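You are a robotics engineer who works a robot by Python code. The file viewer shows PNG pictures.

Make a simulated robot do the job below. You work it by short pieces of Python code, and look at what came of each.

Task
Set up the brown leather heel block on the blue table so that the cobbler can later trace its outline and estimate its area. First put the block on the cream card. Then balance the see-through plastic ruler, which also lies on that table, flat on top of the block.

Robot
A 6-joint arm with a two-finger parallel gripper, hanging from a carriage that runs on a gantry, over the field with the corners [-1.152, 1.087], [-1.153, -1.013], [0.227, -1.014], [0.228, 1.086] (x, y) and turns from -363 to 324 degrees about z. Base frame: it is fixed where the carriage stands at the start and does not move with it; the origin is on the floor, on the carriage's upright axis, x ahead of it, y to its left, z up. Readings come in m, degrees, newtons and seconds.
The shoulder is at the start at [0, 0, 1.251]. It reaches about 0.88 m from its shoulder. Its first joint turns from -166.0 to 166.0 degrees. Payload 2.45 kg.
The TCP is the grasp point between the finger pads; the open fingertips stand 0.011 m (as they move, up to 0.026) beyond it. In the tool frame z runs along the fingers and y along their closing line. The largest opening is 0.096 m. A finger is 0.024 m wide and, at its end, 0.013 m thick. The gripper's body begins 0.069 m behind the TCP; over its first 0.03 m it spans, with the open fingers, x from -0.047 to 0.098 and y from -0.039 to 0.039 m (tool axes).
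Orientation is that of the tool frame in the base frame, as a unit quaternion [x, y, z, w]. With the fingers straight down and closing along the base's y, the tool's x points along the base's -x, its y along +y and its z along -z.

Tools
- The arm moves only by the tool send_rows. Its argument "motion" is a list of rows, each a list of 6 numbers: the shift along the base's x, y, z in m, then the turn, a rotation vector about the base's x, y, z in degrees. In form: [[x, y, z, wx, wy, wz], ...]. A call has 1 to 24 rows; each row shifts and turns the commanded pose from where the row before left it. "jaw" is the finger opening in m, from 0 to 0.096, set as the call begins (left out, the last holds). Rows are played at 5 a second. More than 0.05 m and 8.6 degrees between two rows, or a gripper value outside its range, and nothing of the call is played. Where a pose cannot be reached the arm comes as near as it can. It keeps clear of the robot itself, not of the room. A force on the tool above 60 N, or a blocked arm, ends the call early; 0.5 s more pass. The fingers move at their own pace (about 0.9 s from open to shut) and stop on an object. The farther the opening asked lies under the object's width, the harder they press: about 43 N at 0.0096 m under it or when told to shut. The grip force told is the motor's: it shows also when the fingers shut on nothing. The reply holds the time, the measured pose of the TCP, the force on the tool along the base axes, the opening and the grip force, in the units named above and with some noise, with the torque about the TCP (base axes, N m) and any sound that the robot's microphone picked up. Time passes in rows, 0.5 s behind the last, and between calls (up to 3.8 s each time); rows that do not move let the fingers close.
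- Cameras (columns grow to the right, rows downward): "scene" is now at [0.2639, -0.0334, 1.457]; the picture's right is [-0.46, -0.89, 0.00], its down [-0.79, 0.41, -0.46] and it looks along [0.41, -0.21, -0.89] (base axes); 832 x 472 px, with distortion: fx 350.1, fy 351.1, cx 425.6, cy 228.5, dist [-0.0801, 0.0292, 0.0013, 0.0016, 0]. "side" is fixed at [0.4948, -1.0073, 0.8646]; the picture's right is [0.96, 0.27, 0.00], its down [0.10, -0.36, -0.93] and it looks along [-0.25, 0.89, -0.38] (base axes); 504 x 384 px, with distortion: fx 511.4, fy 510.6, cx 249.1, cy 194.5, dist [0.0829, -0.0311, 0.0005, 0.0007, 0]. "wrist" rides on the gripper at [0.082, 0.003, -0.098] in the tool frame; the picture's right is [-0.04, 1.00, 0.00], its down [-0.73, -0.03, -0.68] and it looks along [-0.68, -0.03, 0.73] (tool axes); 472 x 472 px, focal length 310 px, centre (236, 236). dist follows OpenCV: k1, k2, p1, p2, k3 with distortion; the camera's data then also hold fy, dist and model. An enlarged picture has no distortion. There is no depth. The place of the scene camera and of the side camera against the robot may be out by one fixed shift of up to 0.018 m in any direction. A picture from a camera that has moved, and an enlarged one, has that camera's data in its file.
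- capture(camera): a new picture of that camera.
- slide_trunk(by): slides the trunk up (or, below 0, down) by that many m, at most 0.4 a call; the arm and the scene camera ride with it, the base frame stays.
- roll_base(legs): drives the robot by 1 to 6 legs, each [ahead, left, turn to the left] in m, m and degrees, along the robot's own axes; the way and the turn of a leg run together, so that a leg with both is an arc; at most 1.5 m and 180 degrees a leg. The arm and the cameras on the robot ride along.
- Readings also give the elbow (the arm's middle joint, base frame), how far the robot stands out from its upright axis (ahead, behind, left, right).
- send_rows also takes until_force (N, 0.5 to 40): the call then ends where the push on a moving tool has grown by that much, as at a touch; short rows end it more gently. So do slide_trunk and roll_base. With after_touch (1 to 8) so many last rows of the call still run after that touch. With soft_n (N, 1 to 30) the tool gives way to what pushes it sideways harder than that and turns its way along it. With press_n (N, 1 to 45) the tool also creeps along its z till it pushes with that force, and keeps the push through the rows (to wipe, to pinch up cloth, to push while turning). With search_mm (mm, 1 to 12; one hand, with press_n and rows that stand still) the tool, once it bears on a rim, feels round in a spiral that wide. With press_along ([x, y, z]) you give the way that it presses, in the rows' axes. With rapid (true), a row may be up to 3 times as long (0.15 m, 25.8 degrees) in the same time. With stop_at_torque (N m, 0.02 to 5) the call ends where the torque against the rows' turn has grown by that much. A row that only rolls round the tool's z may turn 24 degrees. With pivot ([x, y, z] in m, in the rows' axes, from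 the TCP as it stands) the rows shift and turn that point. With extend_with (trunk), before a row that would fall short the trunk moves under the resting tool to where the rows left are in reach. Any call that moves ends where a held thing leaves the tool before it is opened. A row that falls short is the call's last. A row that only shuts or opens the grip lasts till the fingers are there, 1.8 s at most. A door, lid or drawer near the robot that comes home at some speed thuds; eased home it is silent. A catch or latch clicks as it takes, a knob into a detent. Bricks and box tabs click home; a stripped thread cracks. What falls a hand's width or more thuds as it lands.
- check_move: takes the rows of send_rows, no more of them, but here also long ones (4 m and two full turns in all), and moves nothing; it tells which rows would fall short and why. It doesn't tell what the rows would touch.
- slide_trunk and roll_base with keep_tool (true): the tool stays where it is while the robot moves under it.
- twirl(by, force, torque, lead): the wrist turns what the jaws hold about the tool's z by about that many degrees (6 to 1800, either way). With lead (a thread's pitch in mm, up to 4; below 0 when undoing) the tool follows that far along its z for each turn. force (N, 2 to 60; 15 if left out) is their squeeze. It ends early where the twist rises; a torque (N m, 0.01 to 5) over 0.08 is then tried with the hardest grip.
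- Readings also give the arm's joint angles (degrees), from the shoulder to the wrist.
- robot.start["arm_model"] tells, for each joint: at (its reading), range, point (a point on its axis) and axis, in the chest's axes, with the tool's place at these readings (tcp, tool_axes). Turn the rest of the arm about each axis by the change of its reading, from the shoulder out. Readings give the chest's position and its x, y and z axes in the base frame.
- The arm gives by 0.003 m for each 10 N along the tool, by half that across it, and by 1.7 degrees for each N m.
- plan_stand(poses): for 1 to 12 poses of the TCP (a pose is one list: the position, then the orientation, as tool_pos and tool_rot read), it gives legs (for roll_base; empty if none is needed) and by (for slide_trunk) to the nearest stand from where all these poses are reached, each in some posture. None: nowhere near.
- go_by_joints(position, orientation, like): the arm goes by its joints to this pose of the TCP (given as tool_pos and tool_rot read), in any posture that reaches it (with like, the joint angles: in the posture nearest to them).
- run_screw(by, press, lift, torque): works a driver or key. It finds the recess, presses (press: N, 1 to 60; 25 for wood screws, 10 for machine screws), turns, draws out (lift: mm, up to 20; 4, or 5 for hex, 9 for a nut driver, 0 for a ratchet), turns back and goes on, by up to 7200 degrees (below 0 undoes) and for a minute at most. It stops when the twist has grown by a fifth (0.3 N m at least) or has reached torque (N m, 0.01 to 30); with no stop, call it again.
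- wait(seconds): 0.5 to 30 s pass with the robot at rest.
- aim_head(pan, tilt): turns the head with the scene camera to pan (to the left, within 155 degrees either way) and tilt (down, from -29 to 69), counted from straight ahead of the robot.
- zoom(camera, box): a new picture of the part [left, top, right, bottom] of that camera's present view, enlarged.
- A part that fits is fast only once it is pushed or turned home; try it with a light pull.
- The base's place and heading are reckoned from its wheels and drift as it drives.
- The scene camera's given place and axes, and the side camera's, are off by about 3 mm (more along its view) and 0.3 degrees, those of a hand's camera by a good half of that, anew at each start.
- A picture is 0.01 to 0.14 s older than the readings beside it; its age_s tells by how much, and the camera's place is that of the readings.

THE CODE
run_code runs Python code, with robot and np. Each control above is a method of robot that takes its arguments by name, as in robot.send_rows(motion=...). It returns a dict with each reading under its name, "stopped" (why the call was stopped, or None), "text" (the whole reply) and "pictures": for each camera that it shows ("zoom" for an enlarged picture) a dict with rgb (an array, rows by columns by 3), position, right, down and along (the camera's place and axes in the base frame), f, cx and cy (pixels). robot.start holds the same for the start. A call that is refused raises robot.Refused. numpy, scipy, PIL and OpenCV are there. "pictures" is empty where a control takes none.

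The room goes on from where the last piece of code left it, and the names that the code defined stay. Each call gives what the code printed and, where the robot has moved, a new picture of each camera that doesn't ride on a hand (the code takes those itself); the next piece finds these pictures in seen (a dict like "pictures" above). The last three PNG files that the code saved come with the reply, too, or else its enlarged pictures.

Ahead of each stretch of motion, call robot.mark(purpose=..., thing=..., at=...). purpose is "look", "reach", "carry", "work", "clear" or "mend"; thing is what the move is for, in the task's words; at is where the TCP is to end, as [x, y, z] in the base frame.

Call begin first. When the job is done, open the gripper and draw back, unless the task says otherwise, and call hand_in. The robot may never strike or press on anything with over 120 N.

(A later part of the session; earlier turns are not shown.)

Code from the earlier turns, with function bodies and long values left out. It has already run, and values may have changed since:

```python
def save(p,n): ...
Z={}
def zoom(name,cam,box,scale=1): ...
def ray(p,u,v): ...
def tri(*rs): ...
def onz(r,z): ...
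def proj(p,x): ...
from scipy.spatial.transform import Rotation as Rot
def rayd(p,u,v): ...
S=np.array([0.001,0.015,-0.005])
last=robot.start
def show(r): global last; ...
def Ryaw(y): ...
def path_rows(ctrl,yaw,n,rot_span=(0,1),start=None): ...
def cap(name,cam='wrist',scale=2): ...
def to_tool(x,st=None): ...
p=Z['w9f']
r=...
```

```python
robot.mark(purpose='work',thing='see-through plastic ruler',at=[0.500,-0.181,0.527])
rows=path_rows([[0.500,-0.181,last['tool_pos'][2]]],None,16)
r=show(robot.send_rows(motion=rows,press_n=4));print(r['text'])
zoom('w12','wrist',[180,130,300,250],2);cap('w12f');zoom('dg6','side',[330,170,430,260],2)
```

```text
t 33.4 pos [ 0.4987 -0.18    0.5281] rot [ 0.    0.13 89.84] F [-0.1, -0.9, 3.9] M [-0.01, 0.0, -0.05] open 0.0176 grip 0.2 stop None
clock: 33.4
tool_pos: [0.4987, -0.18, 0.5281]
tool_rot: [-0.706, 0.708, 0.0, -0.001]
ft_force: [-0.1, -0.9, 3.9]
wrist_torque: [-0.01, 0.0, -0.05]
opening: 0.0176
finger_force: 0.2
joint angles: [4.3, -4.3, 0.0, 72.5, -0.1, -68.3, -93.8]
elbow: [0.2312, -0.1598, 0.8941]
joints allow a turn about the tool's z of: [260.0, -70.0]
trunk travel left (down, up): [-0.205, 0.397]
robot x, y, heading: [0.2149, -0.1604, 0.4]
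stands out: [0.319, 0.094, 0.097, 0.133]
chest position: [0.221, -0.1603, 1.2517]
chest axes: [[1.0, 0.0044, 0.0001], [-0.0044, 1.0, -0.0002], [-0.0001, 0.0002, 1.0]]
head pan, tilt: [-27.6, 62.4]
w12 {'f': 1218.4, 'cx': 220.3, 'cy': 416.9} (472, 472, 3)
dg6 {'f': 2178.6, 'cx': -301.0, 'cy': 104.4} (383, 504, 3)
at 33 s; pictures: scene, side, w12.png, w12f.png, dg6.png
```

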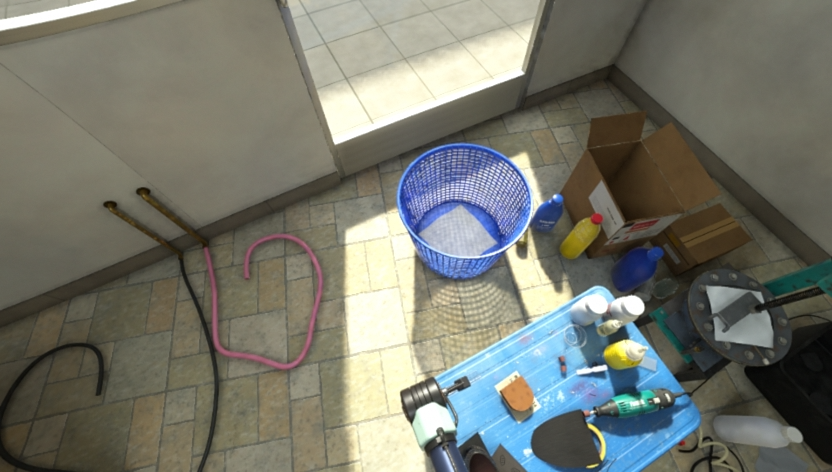

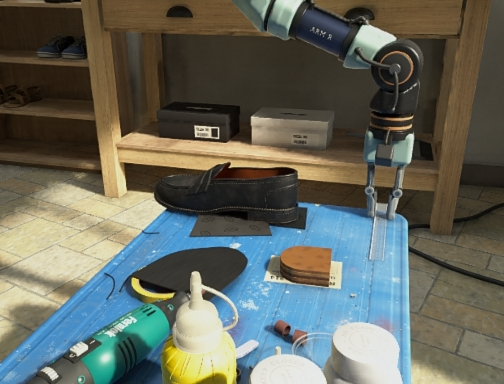

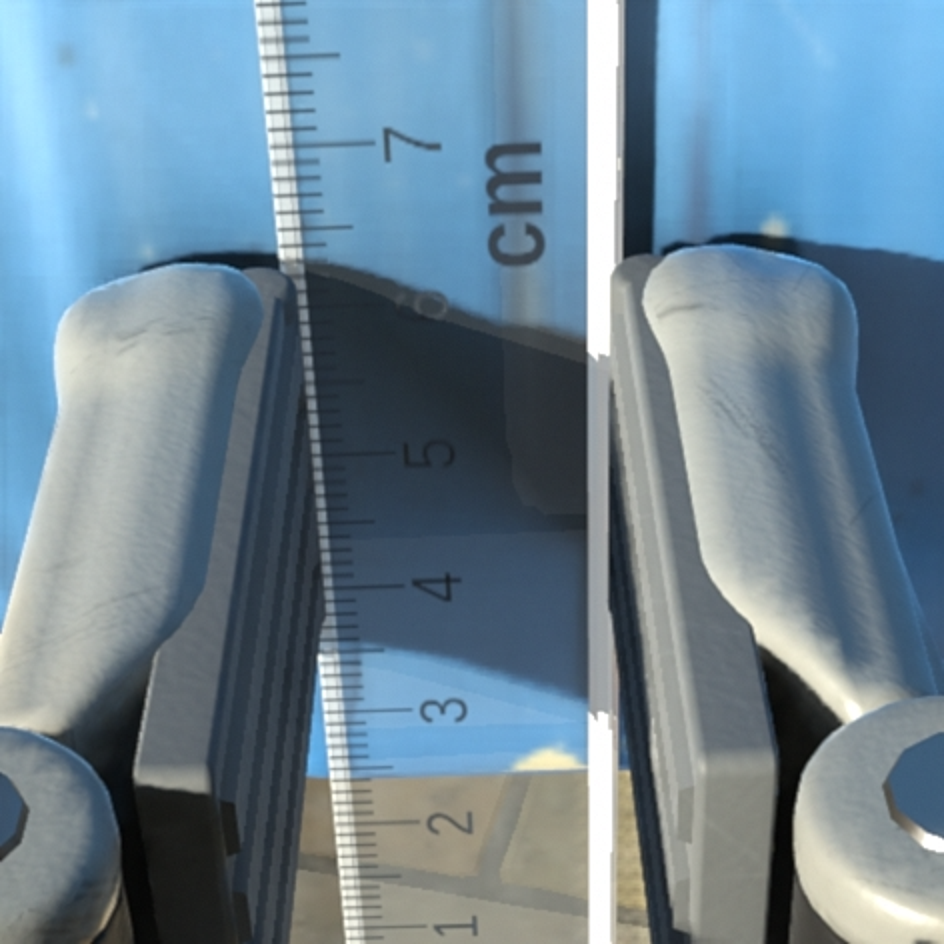

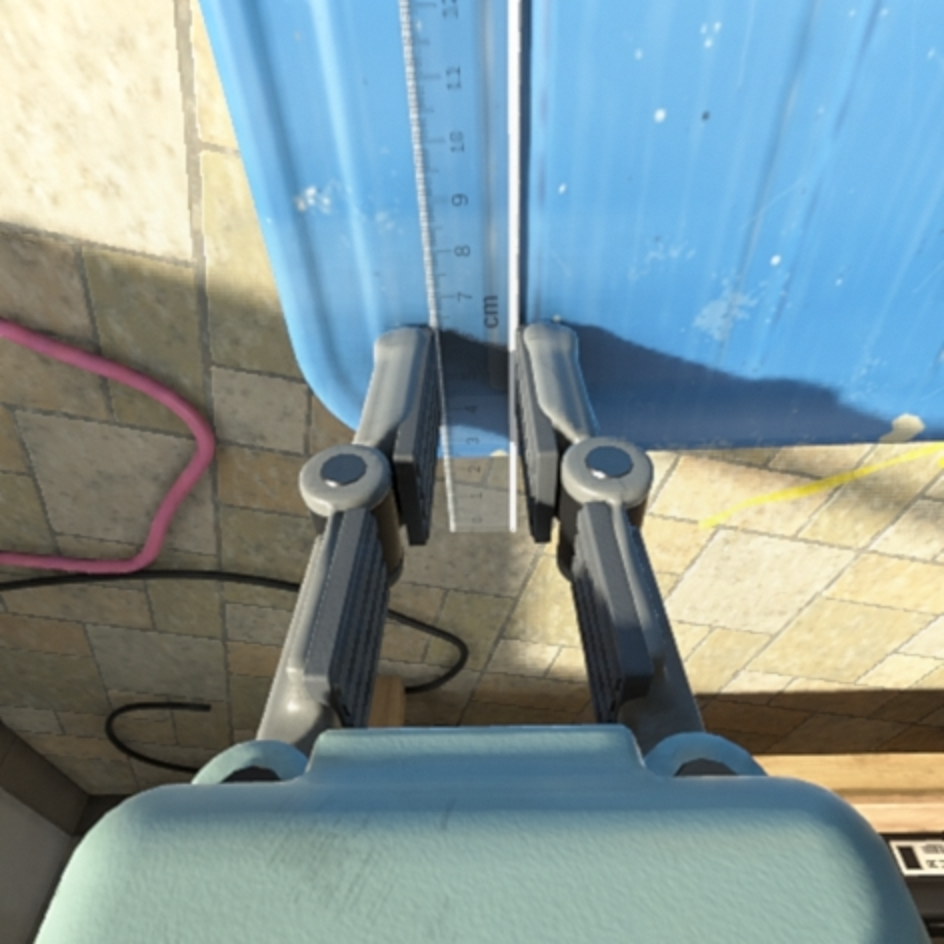

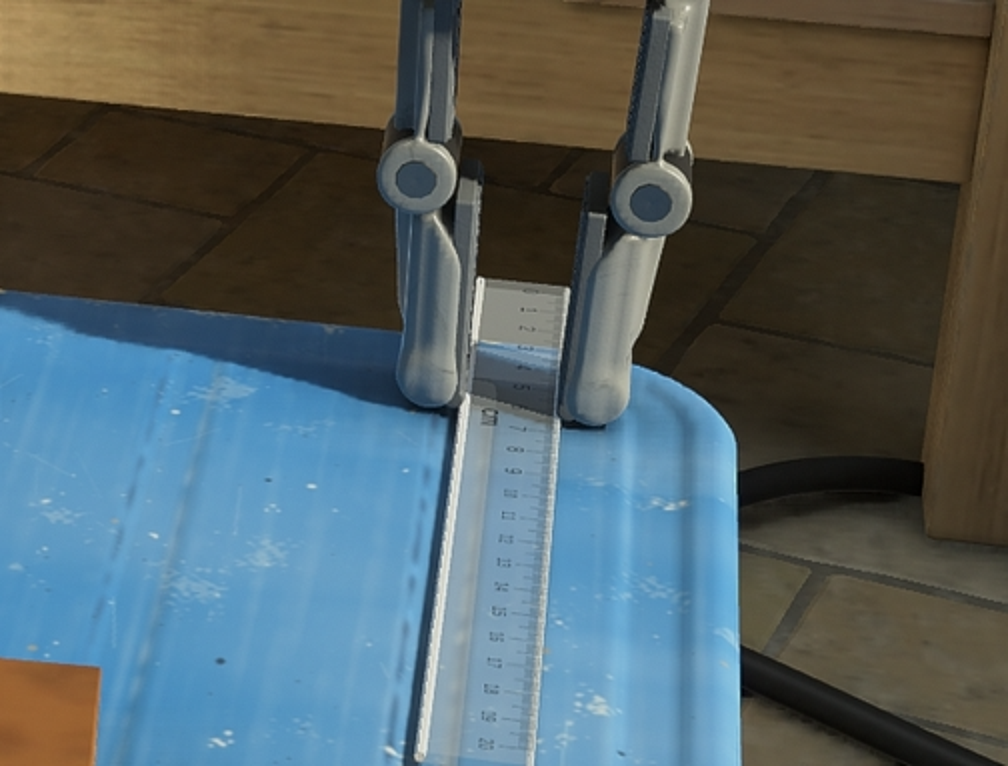

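```python
p=Z['w12f']
print('edge',[onz(ray(p,u/2,v/2),0.5015) for u,v in [(480,457),(700,449)]])
robot.mark(purpose='work',thing='see-through plastic ruler',at=[0.499,-0.161,0.528])
r=show(robot.send_rows(motion=[[0,0.004,0,0,0,0],[0,0.006,0,0,0,0],[0,0.006,0,0,0,0],[0,0.003,0,0,0,0]],press_n=4))
robot.mark(purpose='reach',thing='see-through plastic ruler',at=[0.499,-0.131,0.520])
dy=-0.1305-last['tool_pos'][1]
rows=[[0,0,0.0025],[0,0.08*dy,0.001],[0,0.3*dy,0],[0,0.38*dy,0],[0,0.21*dy,-0.001],[0,0.03*dy,-0.004],[0,0,-0.005]]
r=show(robot.send_rows(motion=[q+[0,0,0] for q in rows],jaw=0.030));print(r['text'])
zoom('w13','wrist',[180,130,300,250],2);cap('w13f');zoom('dg7','side',[330,170,430,260],2)
```

```text
edge [array([ 0.4977, -0.1541,  0.5015]), array([ 0.4401, -0.1543,  0.5015])]
t 34.6 pos [ 0.4975 -0.1608  0.5274] rot [ 0.13  0.   89.68] F [-0.2, -1.8, 3.2] M [-0.03, -0.03, -0.01] open 0.0176 grip 0.3 stop None
t 36.5 pos [ 0.5001 -0.13    0.5208] rot [ 0.13  0.   89.84] F [0.2, 0.0, -0.5] M [0.01, 0.02, -0.02] open 0.03 grip 0.2 stop None
clock: 36.5
tool_pos: [0.5001, -0.13, 0.5208]
tool_rot: [-0.706, 0.708, 0.001, 0.0]
ft_force: [0.2, 0.0, -0.5]
wrist_torque: [0.01, 0.02, -0.02]
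opening: 0.03
finger_force: 0.2
joint angles: [-5.9, -3.3, 0.0, 69.9, 0.0, -66.7, -83.5]
elbow: [0.2355, -0.1581, 0.896]
joints allow a turn about the tool's z of: [250.0, -80.0]
trunk travel left (down, up): [-0.205, 0.397]
robot x, y, heading: [0.2149, -0.1604, 0.4]
stands out: [0.321, 0.094, 0.098, 0.133]
chest position: [0.2209, -0.1601, 1.2517]
chest axes: [[1.0, 0.0044, 0.0], [-0.0044, 1.0, 0.0], [0.0, 0.0, 1.0]]
head pan, tilt: [-27.6, 62.4]
w13 {'f': 1218.4, 'cx': 220.3, 'cy': 416.9} (472, 472, 3)
dg7 {'f': 2178.6, 'cx': -301.0, 'cy': 104.4} (383, 504, 3)
at 36 s; pictures: scene, side, w13.png, w13f.png, dg7.png
```

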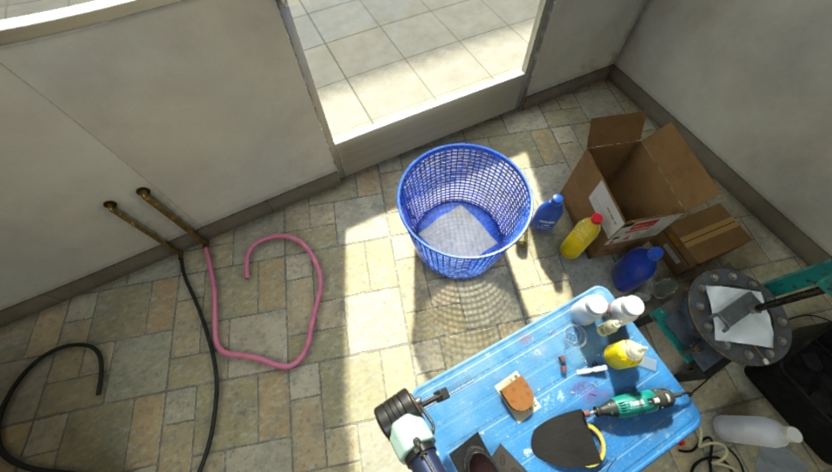

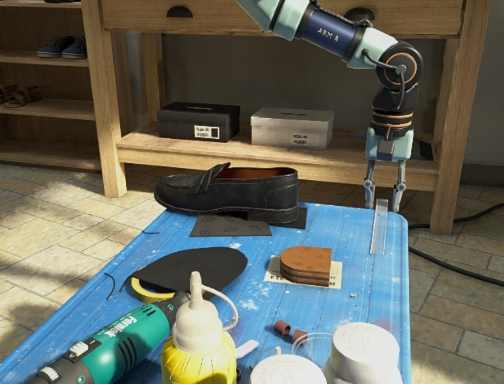

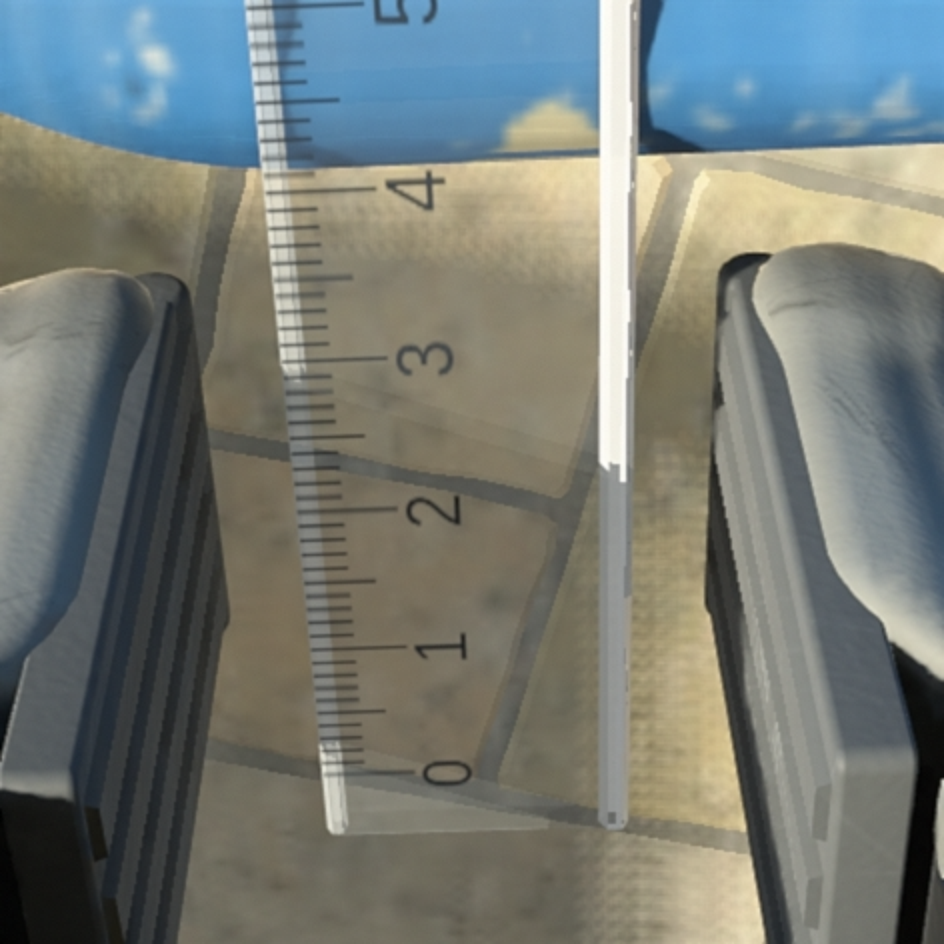

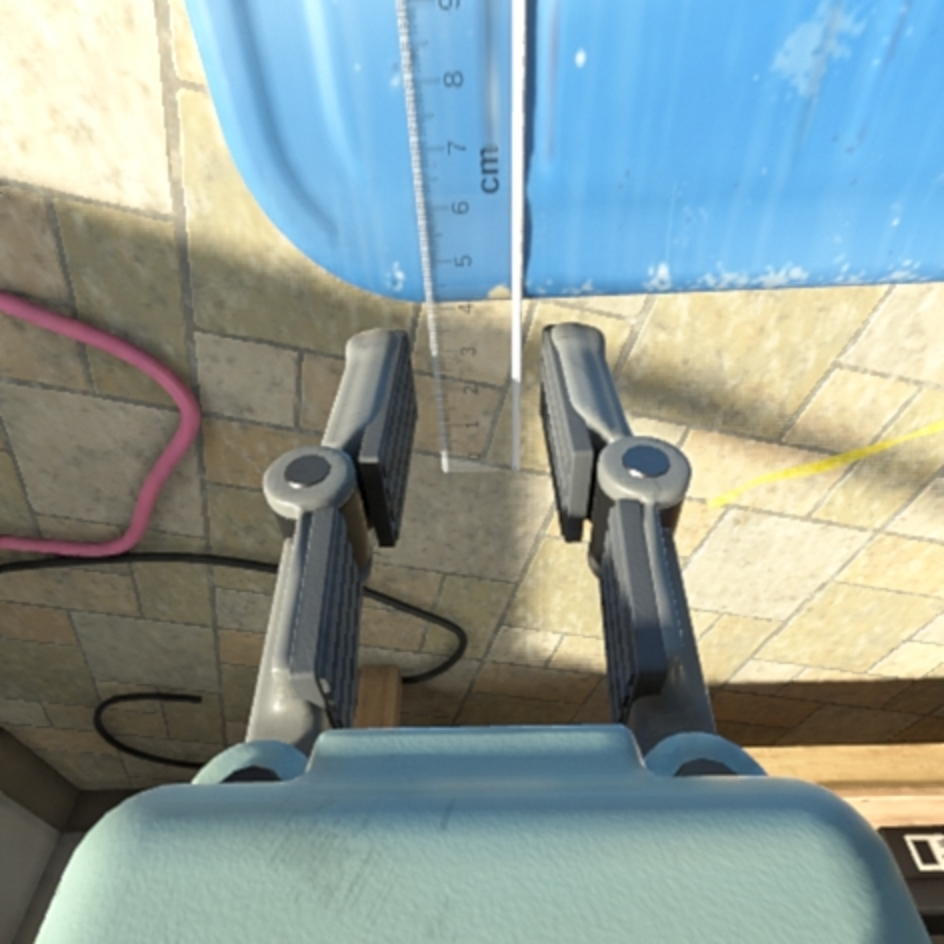

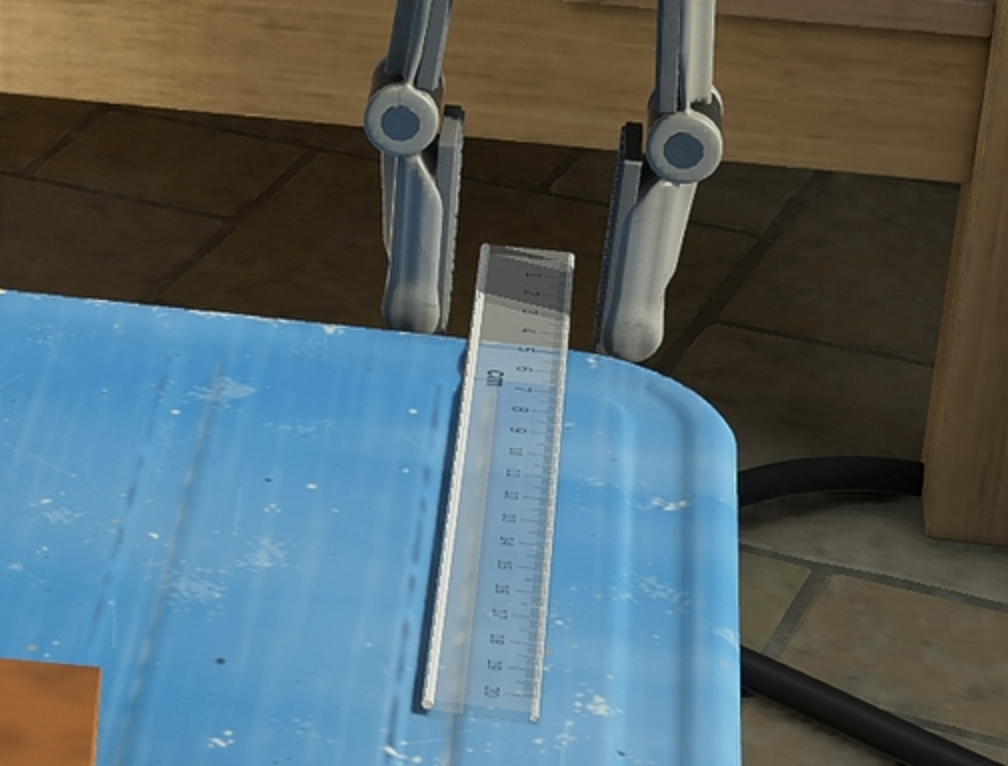

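```python
r=show(robot.send_rows(motion=[[0]*6],jaw=0.015));print(r.get('mean force'))
g4=last
zoom('w14','wrist',[180,130,300,250],2);cap('w14f');zoom('dg8','side',[330,170,430,260],2)
```

```text
t 37.0 pos [ 0.5001 -0.1299  0.5209] rot [ 0.13  0.   89.84] F [-0.4, -0.1, -0.9] M [-0.04, 0.01, -0.01] open 0.0188 grip 15.6 stop None
[-0.2, 0.19, -0.23]
w14 {'f': 1218.4, 'cx': 220.3, 'cy': 416.9} (472, 472, 3)
dg8 {'f': 2178.6, 'cx': -301.0, 'cy': 104.4} (383, 504, 3)
at 37 s; pictures: scene, side, w14.png, w14f.png, dg8.png
```

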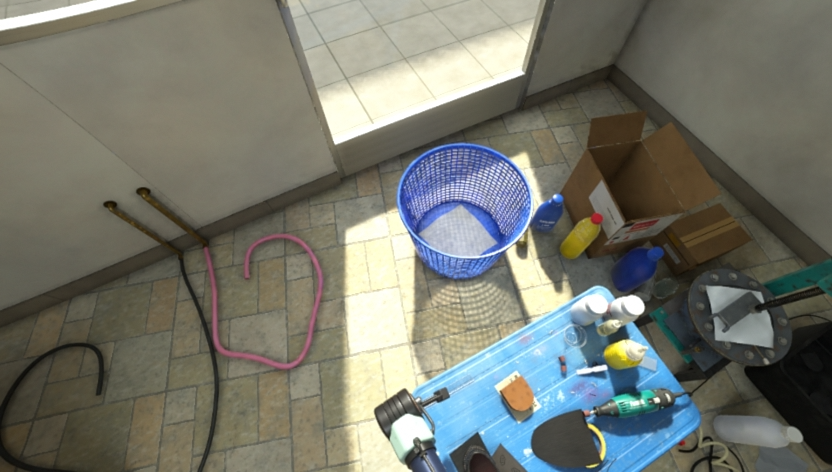

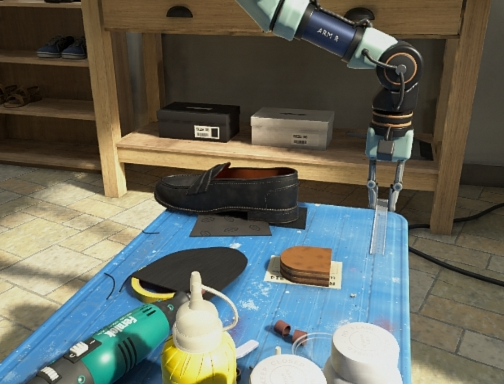

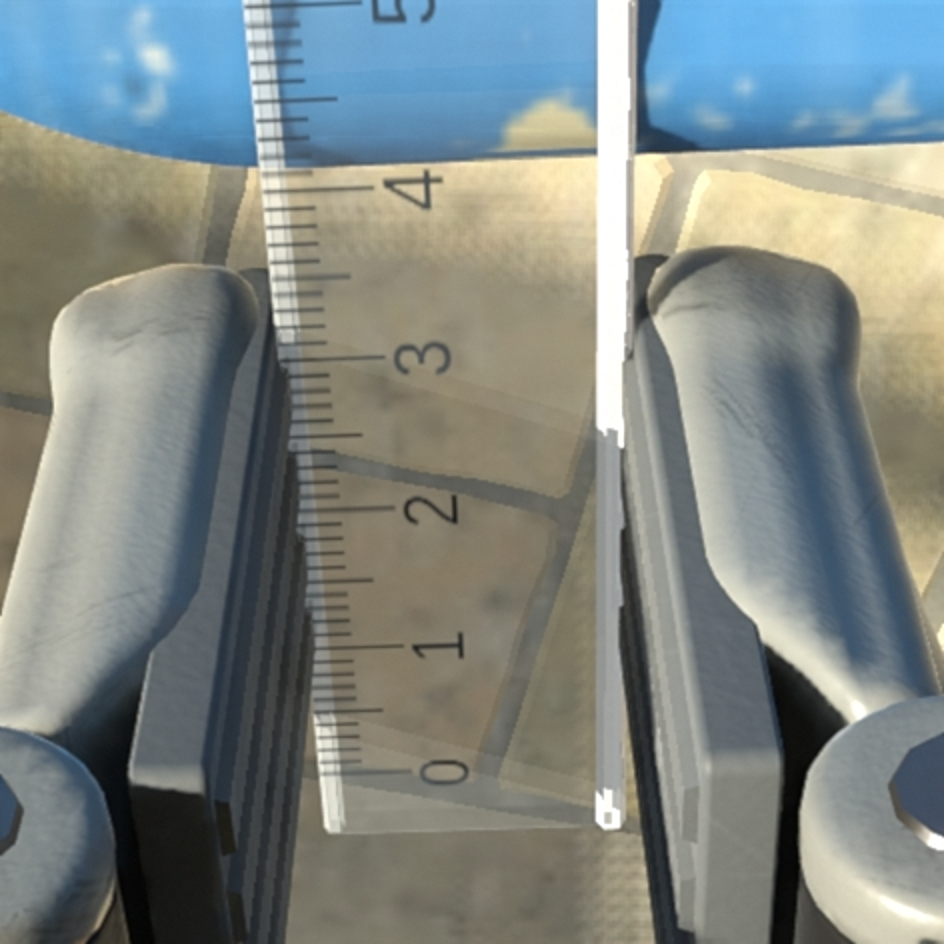

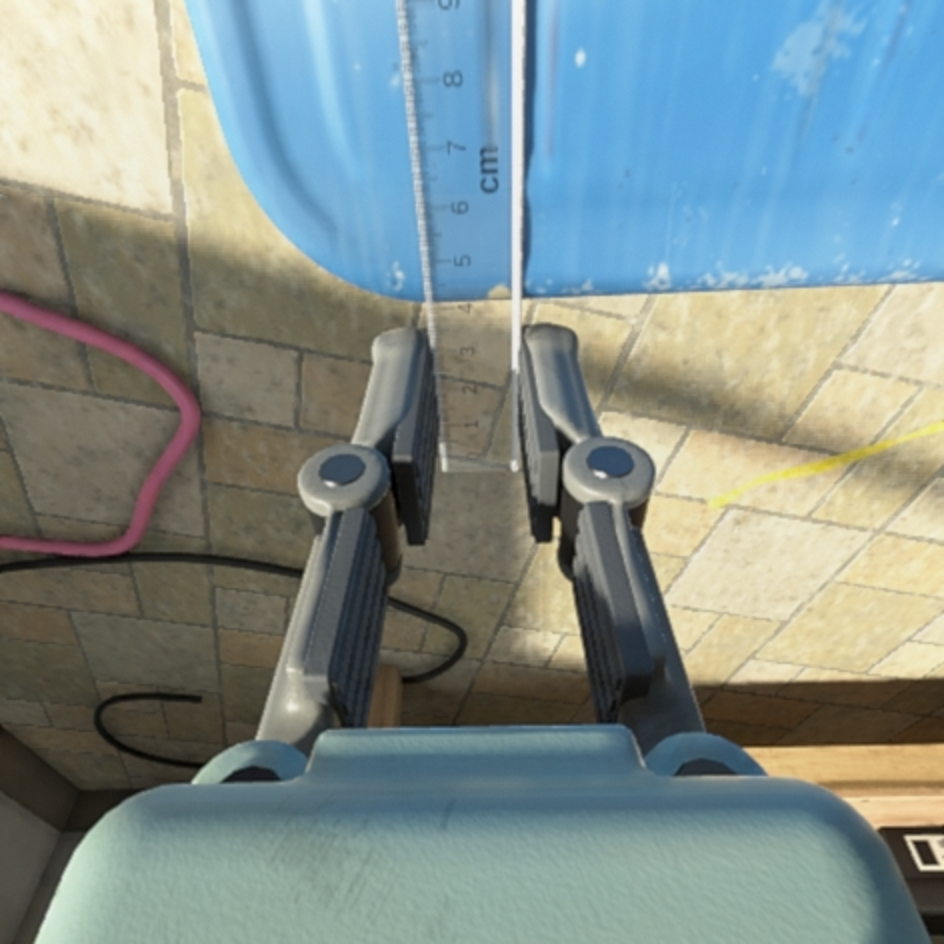

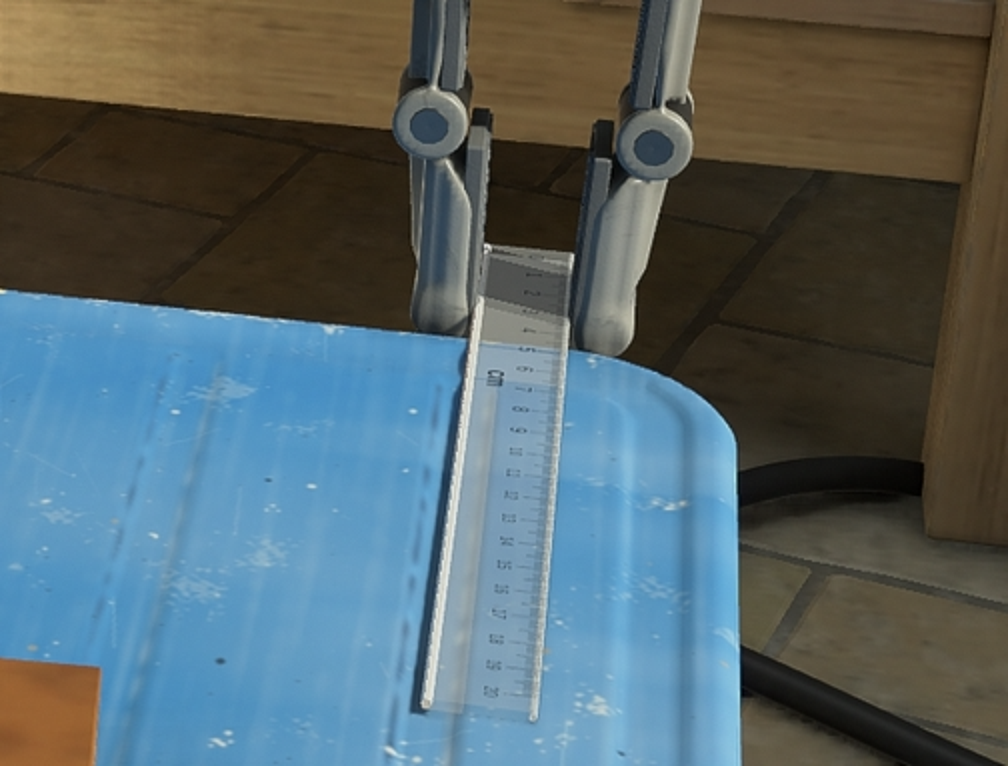

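```python
zoom('sc2','scene',[480,365,560,430],1.5)
```

```text
sc2 {'f': 2391.7, 'cx': -244.2, 'cy': -940.7} (474, 832, 3)
at 37 s; pictures: sc2.png
```

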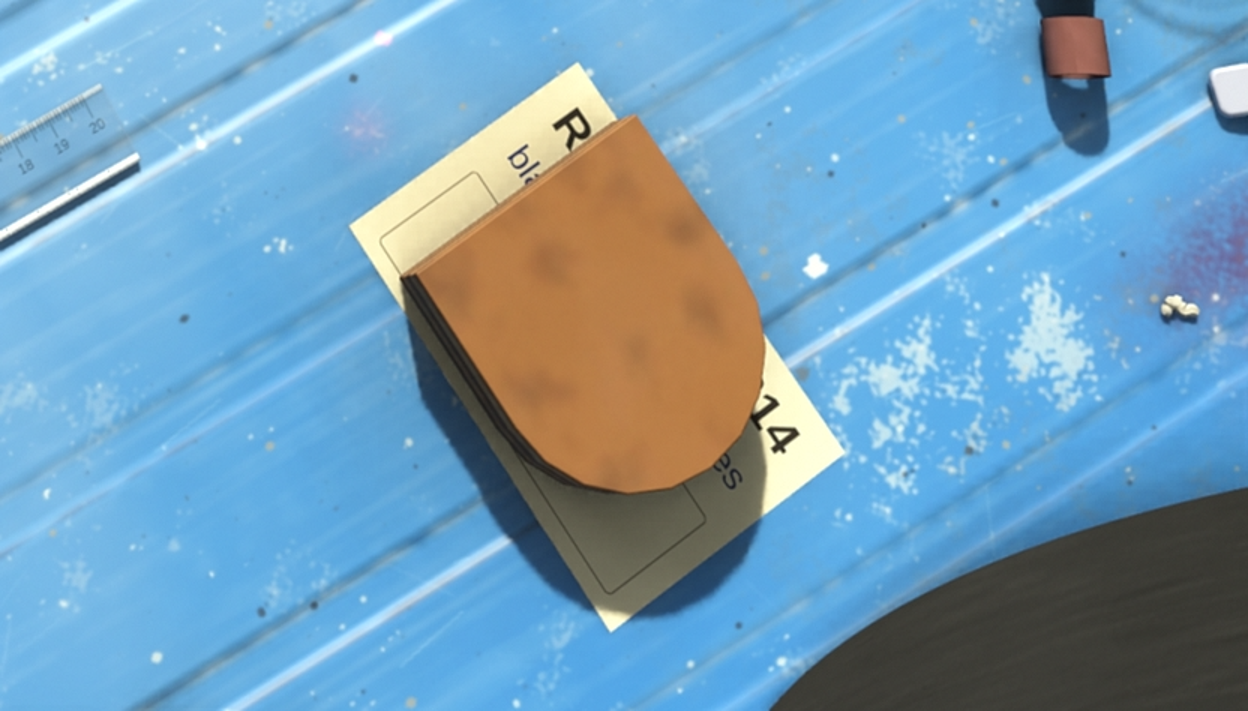

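```python
p=Z['w14']
for cm,(u,v) in {2:(395,508),4:(373,188),0:(411,771)}.items(): print(cm,to_tool(onz(ray(p,u/2,v/2),0.5037)))
robot.mark(purpose='carry',thing='see-through plastic ruler',at=[0.406,-0.315,0.5425])
rows=path_rows([[0.500,-0.130,0.575],[0.480,-0.175,0.582]],90.5,8,(0.3,1))
r=show(robot.send_rows(motion=rows))
cap('w15f');zoom('dg9','side',[270,140,430,290],2)
```

```text
2 [ 0.001  -0.0013  0.0172]
4 [ 0.0211 -0.0014  0.0172]
0 [-0.019  -0.0014  0.0172]
t 38.9 pos [ 0.4785 -0.1765  0.5807] rot [ 0.13 -0.13 90.24] F [-1.1, 0.0, -0.5] M [0.0, 0.0, 0.0] open 0.0188 grip 14.2 stop None
dg9 {'f': 1306.3, 'cx': -3.3, 'cy': 139.1} (383, 504, 3)
at 39 s; pictures: scene, side, w15f.png, dg9.png
```

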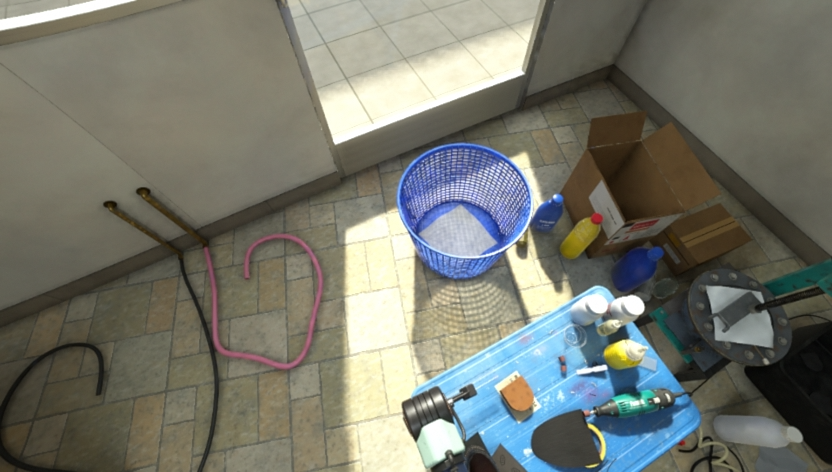

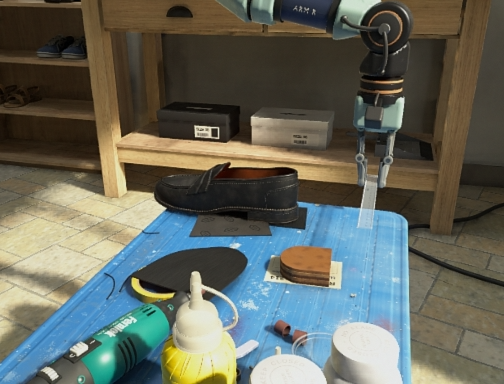

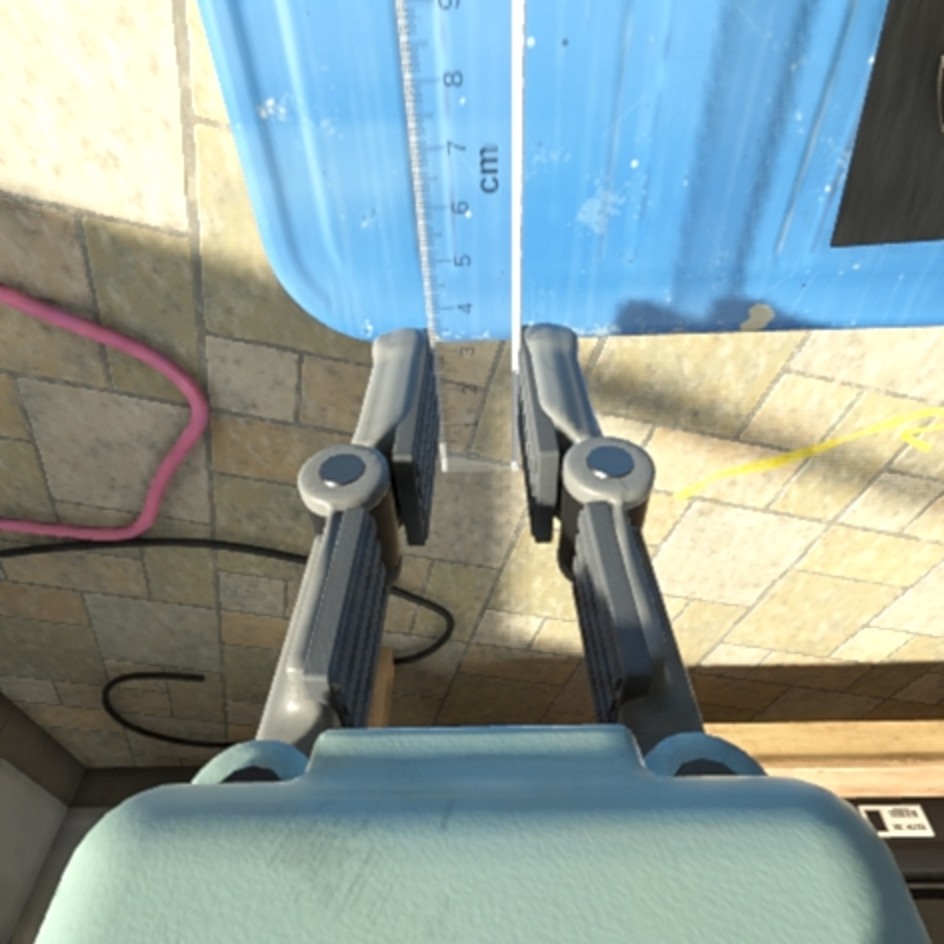

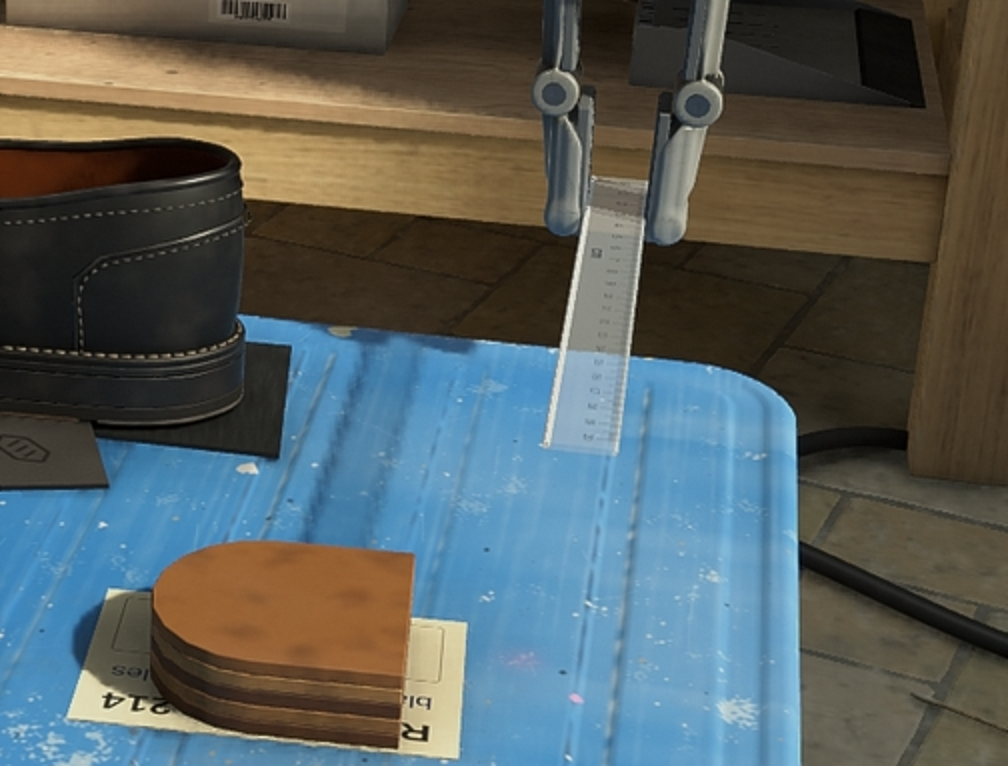

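```python
robot.mark(purpose='carry',thing='see-through plastic ruler',at=[0.405,-0.311,0.5425])
rows=path_rows([[0.448,-0.27,0.584],[0.405,-0.311,0.582],[0.405,-0.311,0.551]],94.3,10,(0,0.85))
r=show(robot.send_rows(motion=rows))
cap('w16f');zoom('dg10','side',[240,200,380,320],2)
```

```text
t 41.3 pos [ 0.4046 -0.3097  0.5525] rot [-0.26  0.26 94.37] F [-0.3, 0.5, -0.2] M [0.0, -0.03, 0.01] open 0.0188 grip 14.7 stop None
dg10 {'f': 1637.6, 'cx': 58.2, 'cy': -17.6} (383, 504, 3)
at 41 s; pictures: scene, side, w16f.png, dg10.png
```

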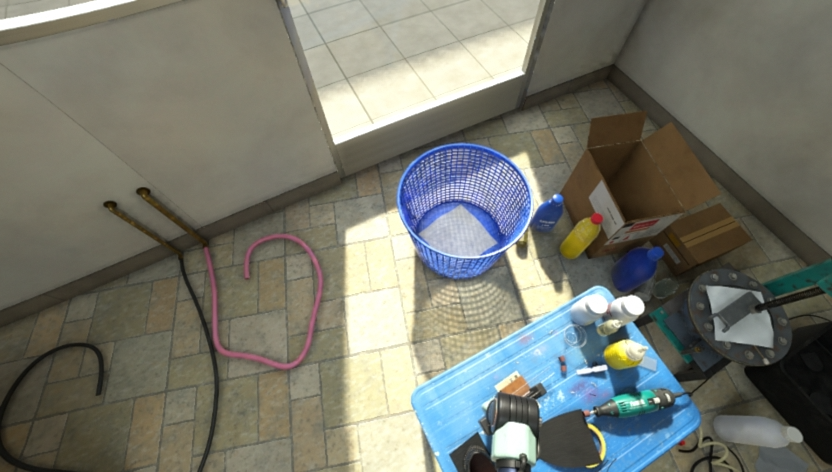

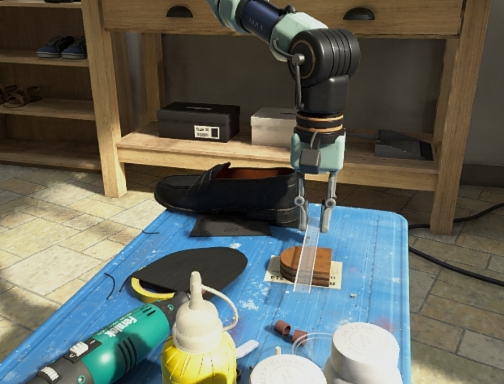

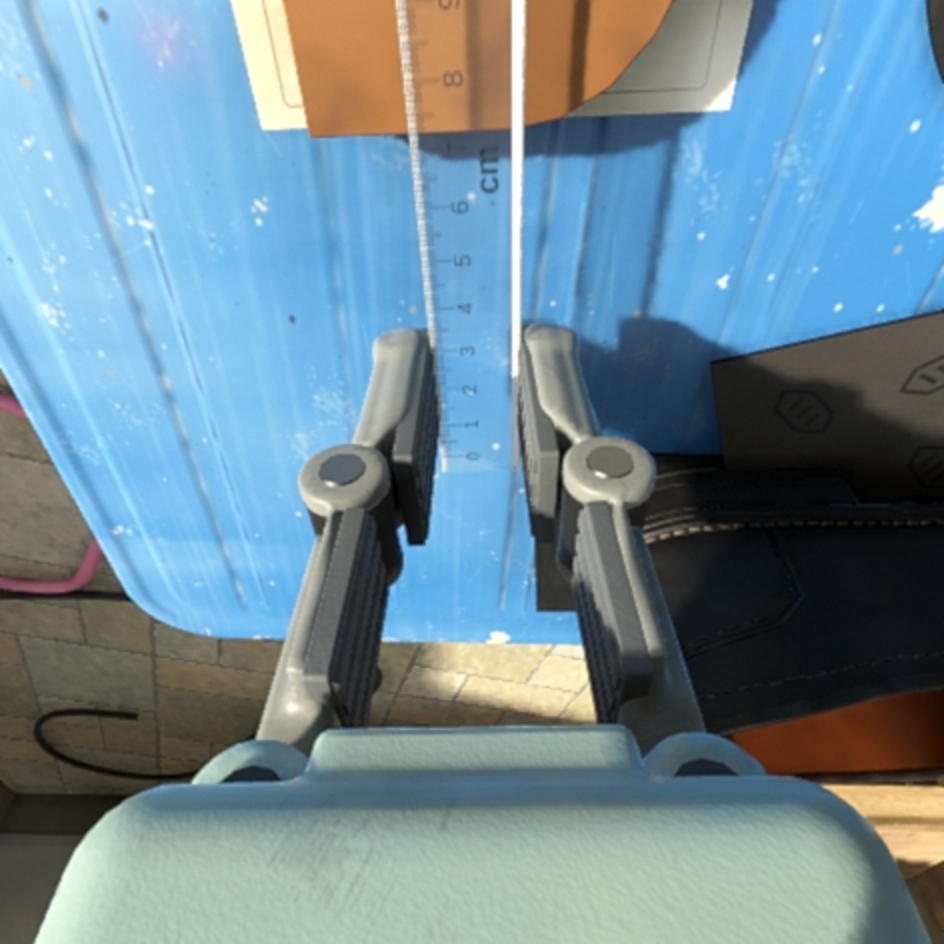

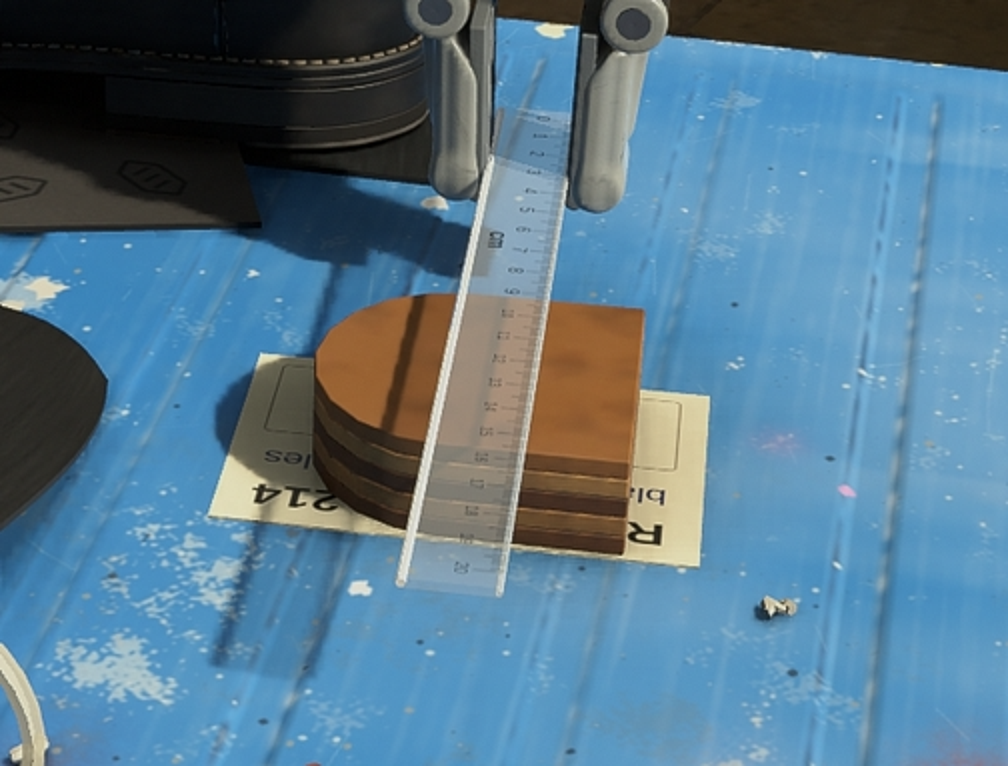

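```python
p=Z['w16f']
e=to_tool(onz(ray(p,460/2,131/2),0.523));c=to_tool(onz(ray(p,310/2,137/2),0.523))
m8=to_tool(onz(ray(p,438/2,79/2),last['tool_pos'][2]-0.0172))
print('near edge',e,'corner',c,'8cm',m8)
off=(e[0]+0.033)-(m8[0]+0.02);print('block middle beyond the 10 cm mark by',off)
off=float(np.clip(off,-0.004,0.004))
tx=Rot.from_quat(last['tool_rot']).apply([1,0,0])
robot.mark(purpose='carry',thing='see-through plastic ruler',at=[0.405,-0.311,0.542])
rows=[[tx[0]*off/2,tx[1]*off/2,-0.003,0.1,-0.1,0]]*2+[[0,0,-0.002,0,0,0]]+[[0,0,-0.001,0,0,0]]*2+[[0,0,-0.0007,0,0,0]]*2
r=show(robot.send_rows(motion=rows,until_force=1.2))
cap('w17f');zoom('dg11','side',[255,215,355,305],2)
```

```text
near edge [ 0.0504 -0.0007  0.0298] corner [ 0.0505 -0.0288  0.0298] 8cm [ 0.061  -0.0035  0.0175]
block middle beyond the 10 cm mark by 0.002344973342154527
t 43.2 pos [ 0.4048 -0.313   0.542 ] rot [-0.26  0.39 94.3 ] F [-0.5, -0.2, 0.3] M [0.0, -0.05, 0.0] open 0.0188 grip 14.5 stop stopped in row 7: the force on the tool changed by as much as was asked; the commanded pose now lies on the row's line, as far along as the tool got
dg11 {'f': 2180.6, 'cx': 14.4, 'cy': -87.1} (383, 504, 3)
at 43 s; pictures: scene, side, w17f.png, dg11.png
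```

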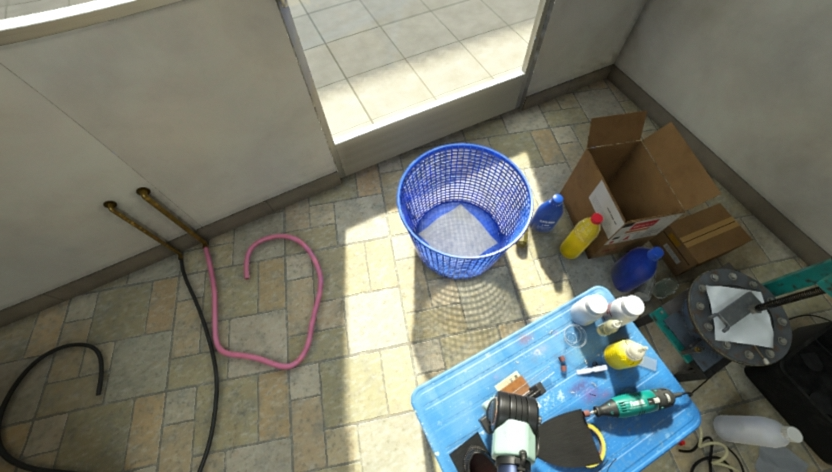

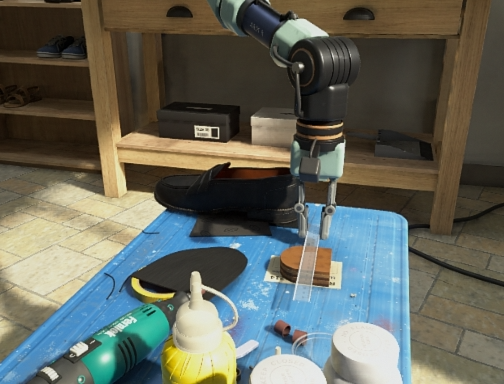

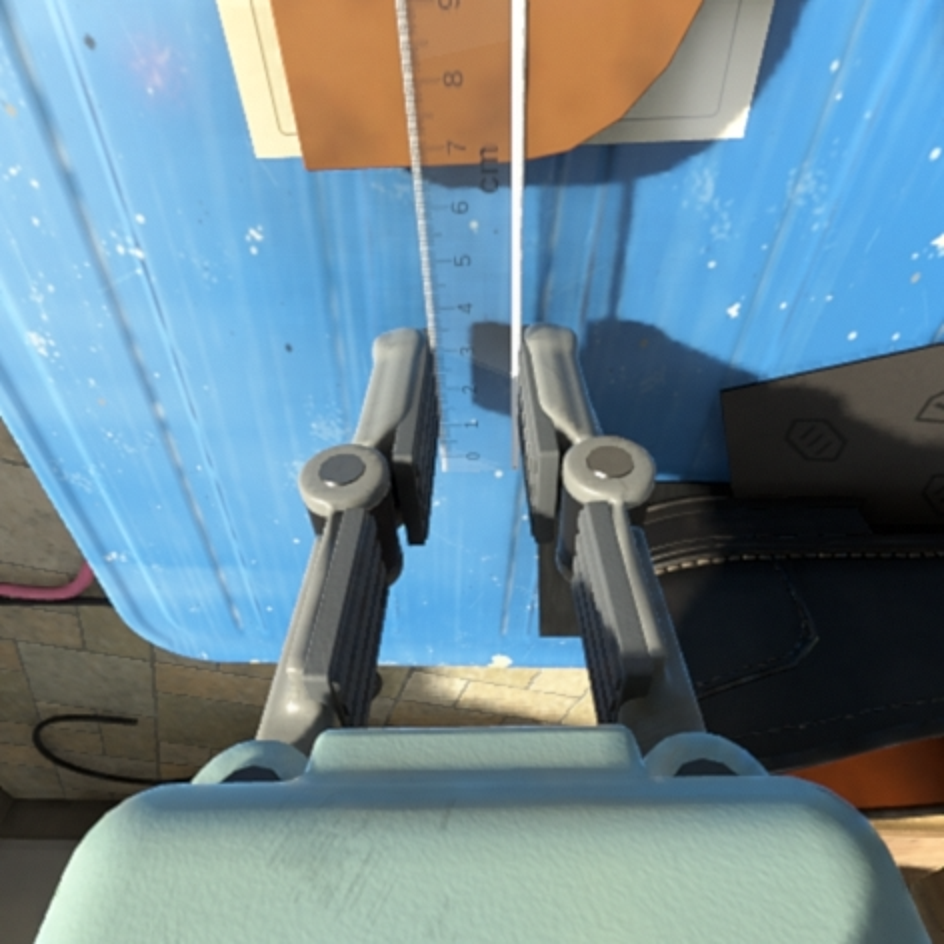

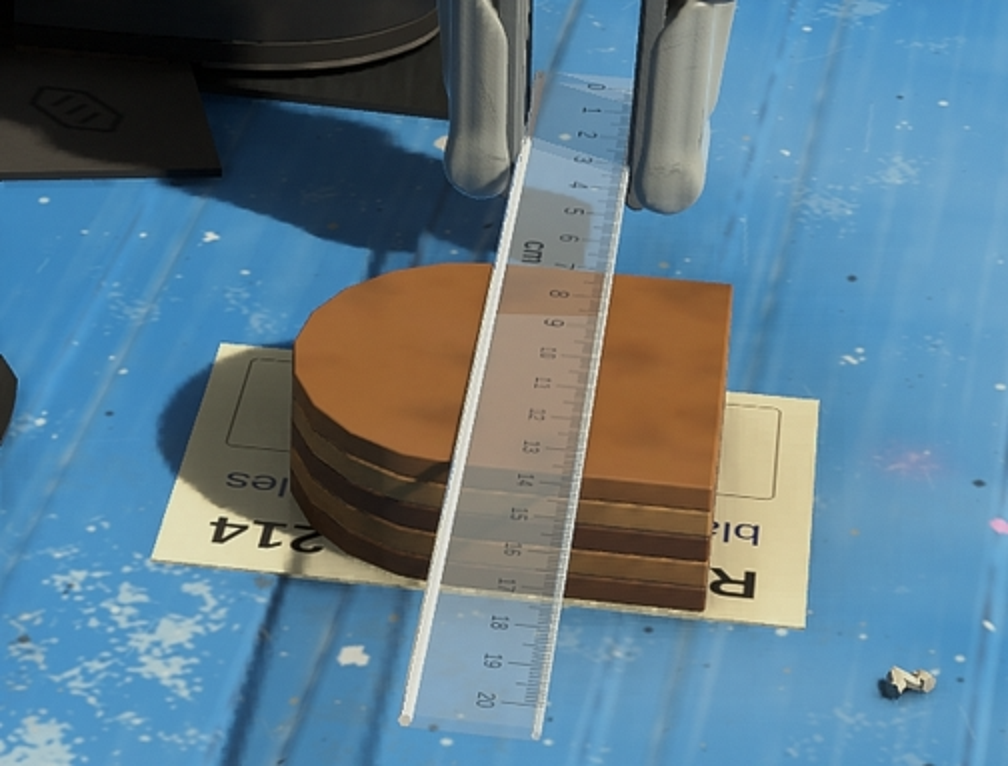

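```python
robot.mark(purpose='clear',thing='see-through plastic ruler',at=[0.41,-0.25,0.68])
r=show(robot.send_rows(motion=[[0]*6],jaw=0.04))
x,y,z=last['tool_pos']
r=show(robot.send_rows(motion=path_rows([[x,y,0.64],[0.41,-0.25,0.68]],None,9)))
zoom('f1','side',[255,215,355,305],2);zoom('f2','scene',[460,350,580,440],1.5);zoom('f3','scene',[400,270,710,472],1.5)
```

```text
t 43.9 pos [ 0.4047 -0.3131  0.542 ] rot [-0.   -0.13 94.3 ] F [-0.1, 0.1, 0.1] M [-0.01, -0.03, 0.02] open 0.0402 grip 0.0 stop None
t 46.2 pos [ 0.4101 -0.2504  0.6804] rot [-0.13 -0.13 94.3 ] F [-0.2, 0.3, -0.8] M [0.0, 0.01, 0.01] open 0.0402 grip 0.1 stop None
f1 {'f': 2180.6, 'cx': 14.4, 'cy': -87.1} (383, 504, 3)
f2 {'f': 1727.7, 'cx': -63.1, 'cy': -603.1} (474, 832, 3)
f3 {'f': 776.6, 'cx': 114.4, 'cy': -92.0} (474, 832, 3)
at 46 s; pictures: scene, side, f1.png, f2.png, f3.png
```

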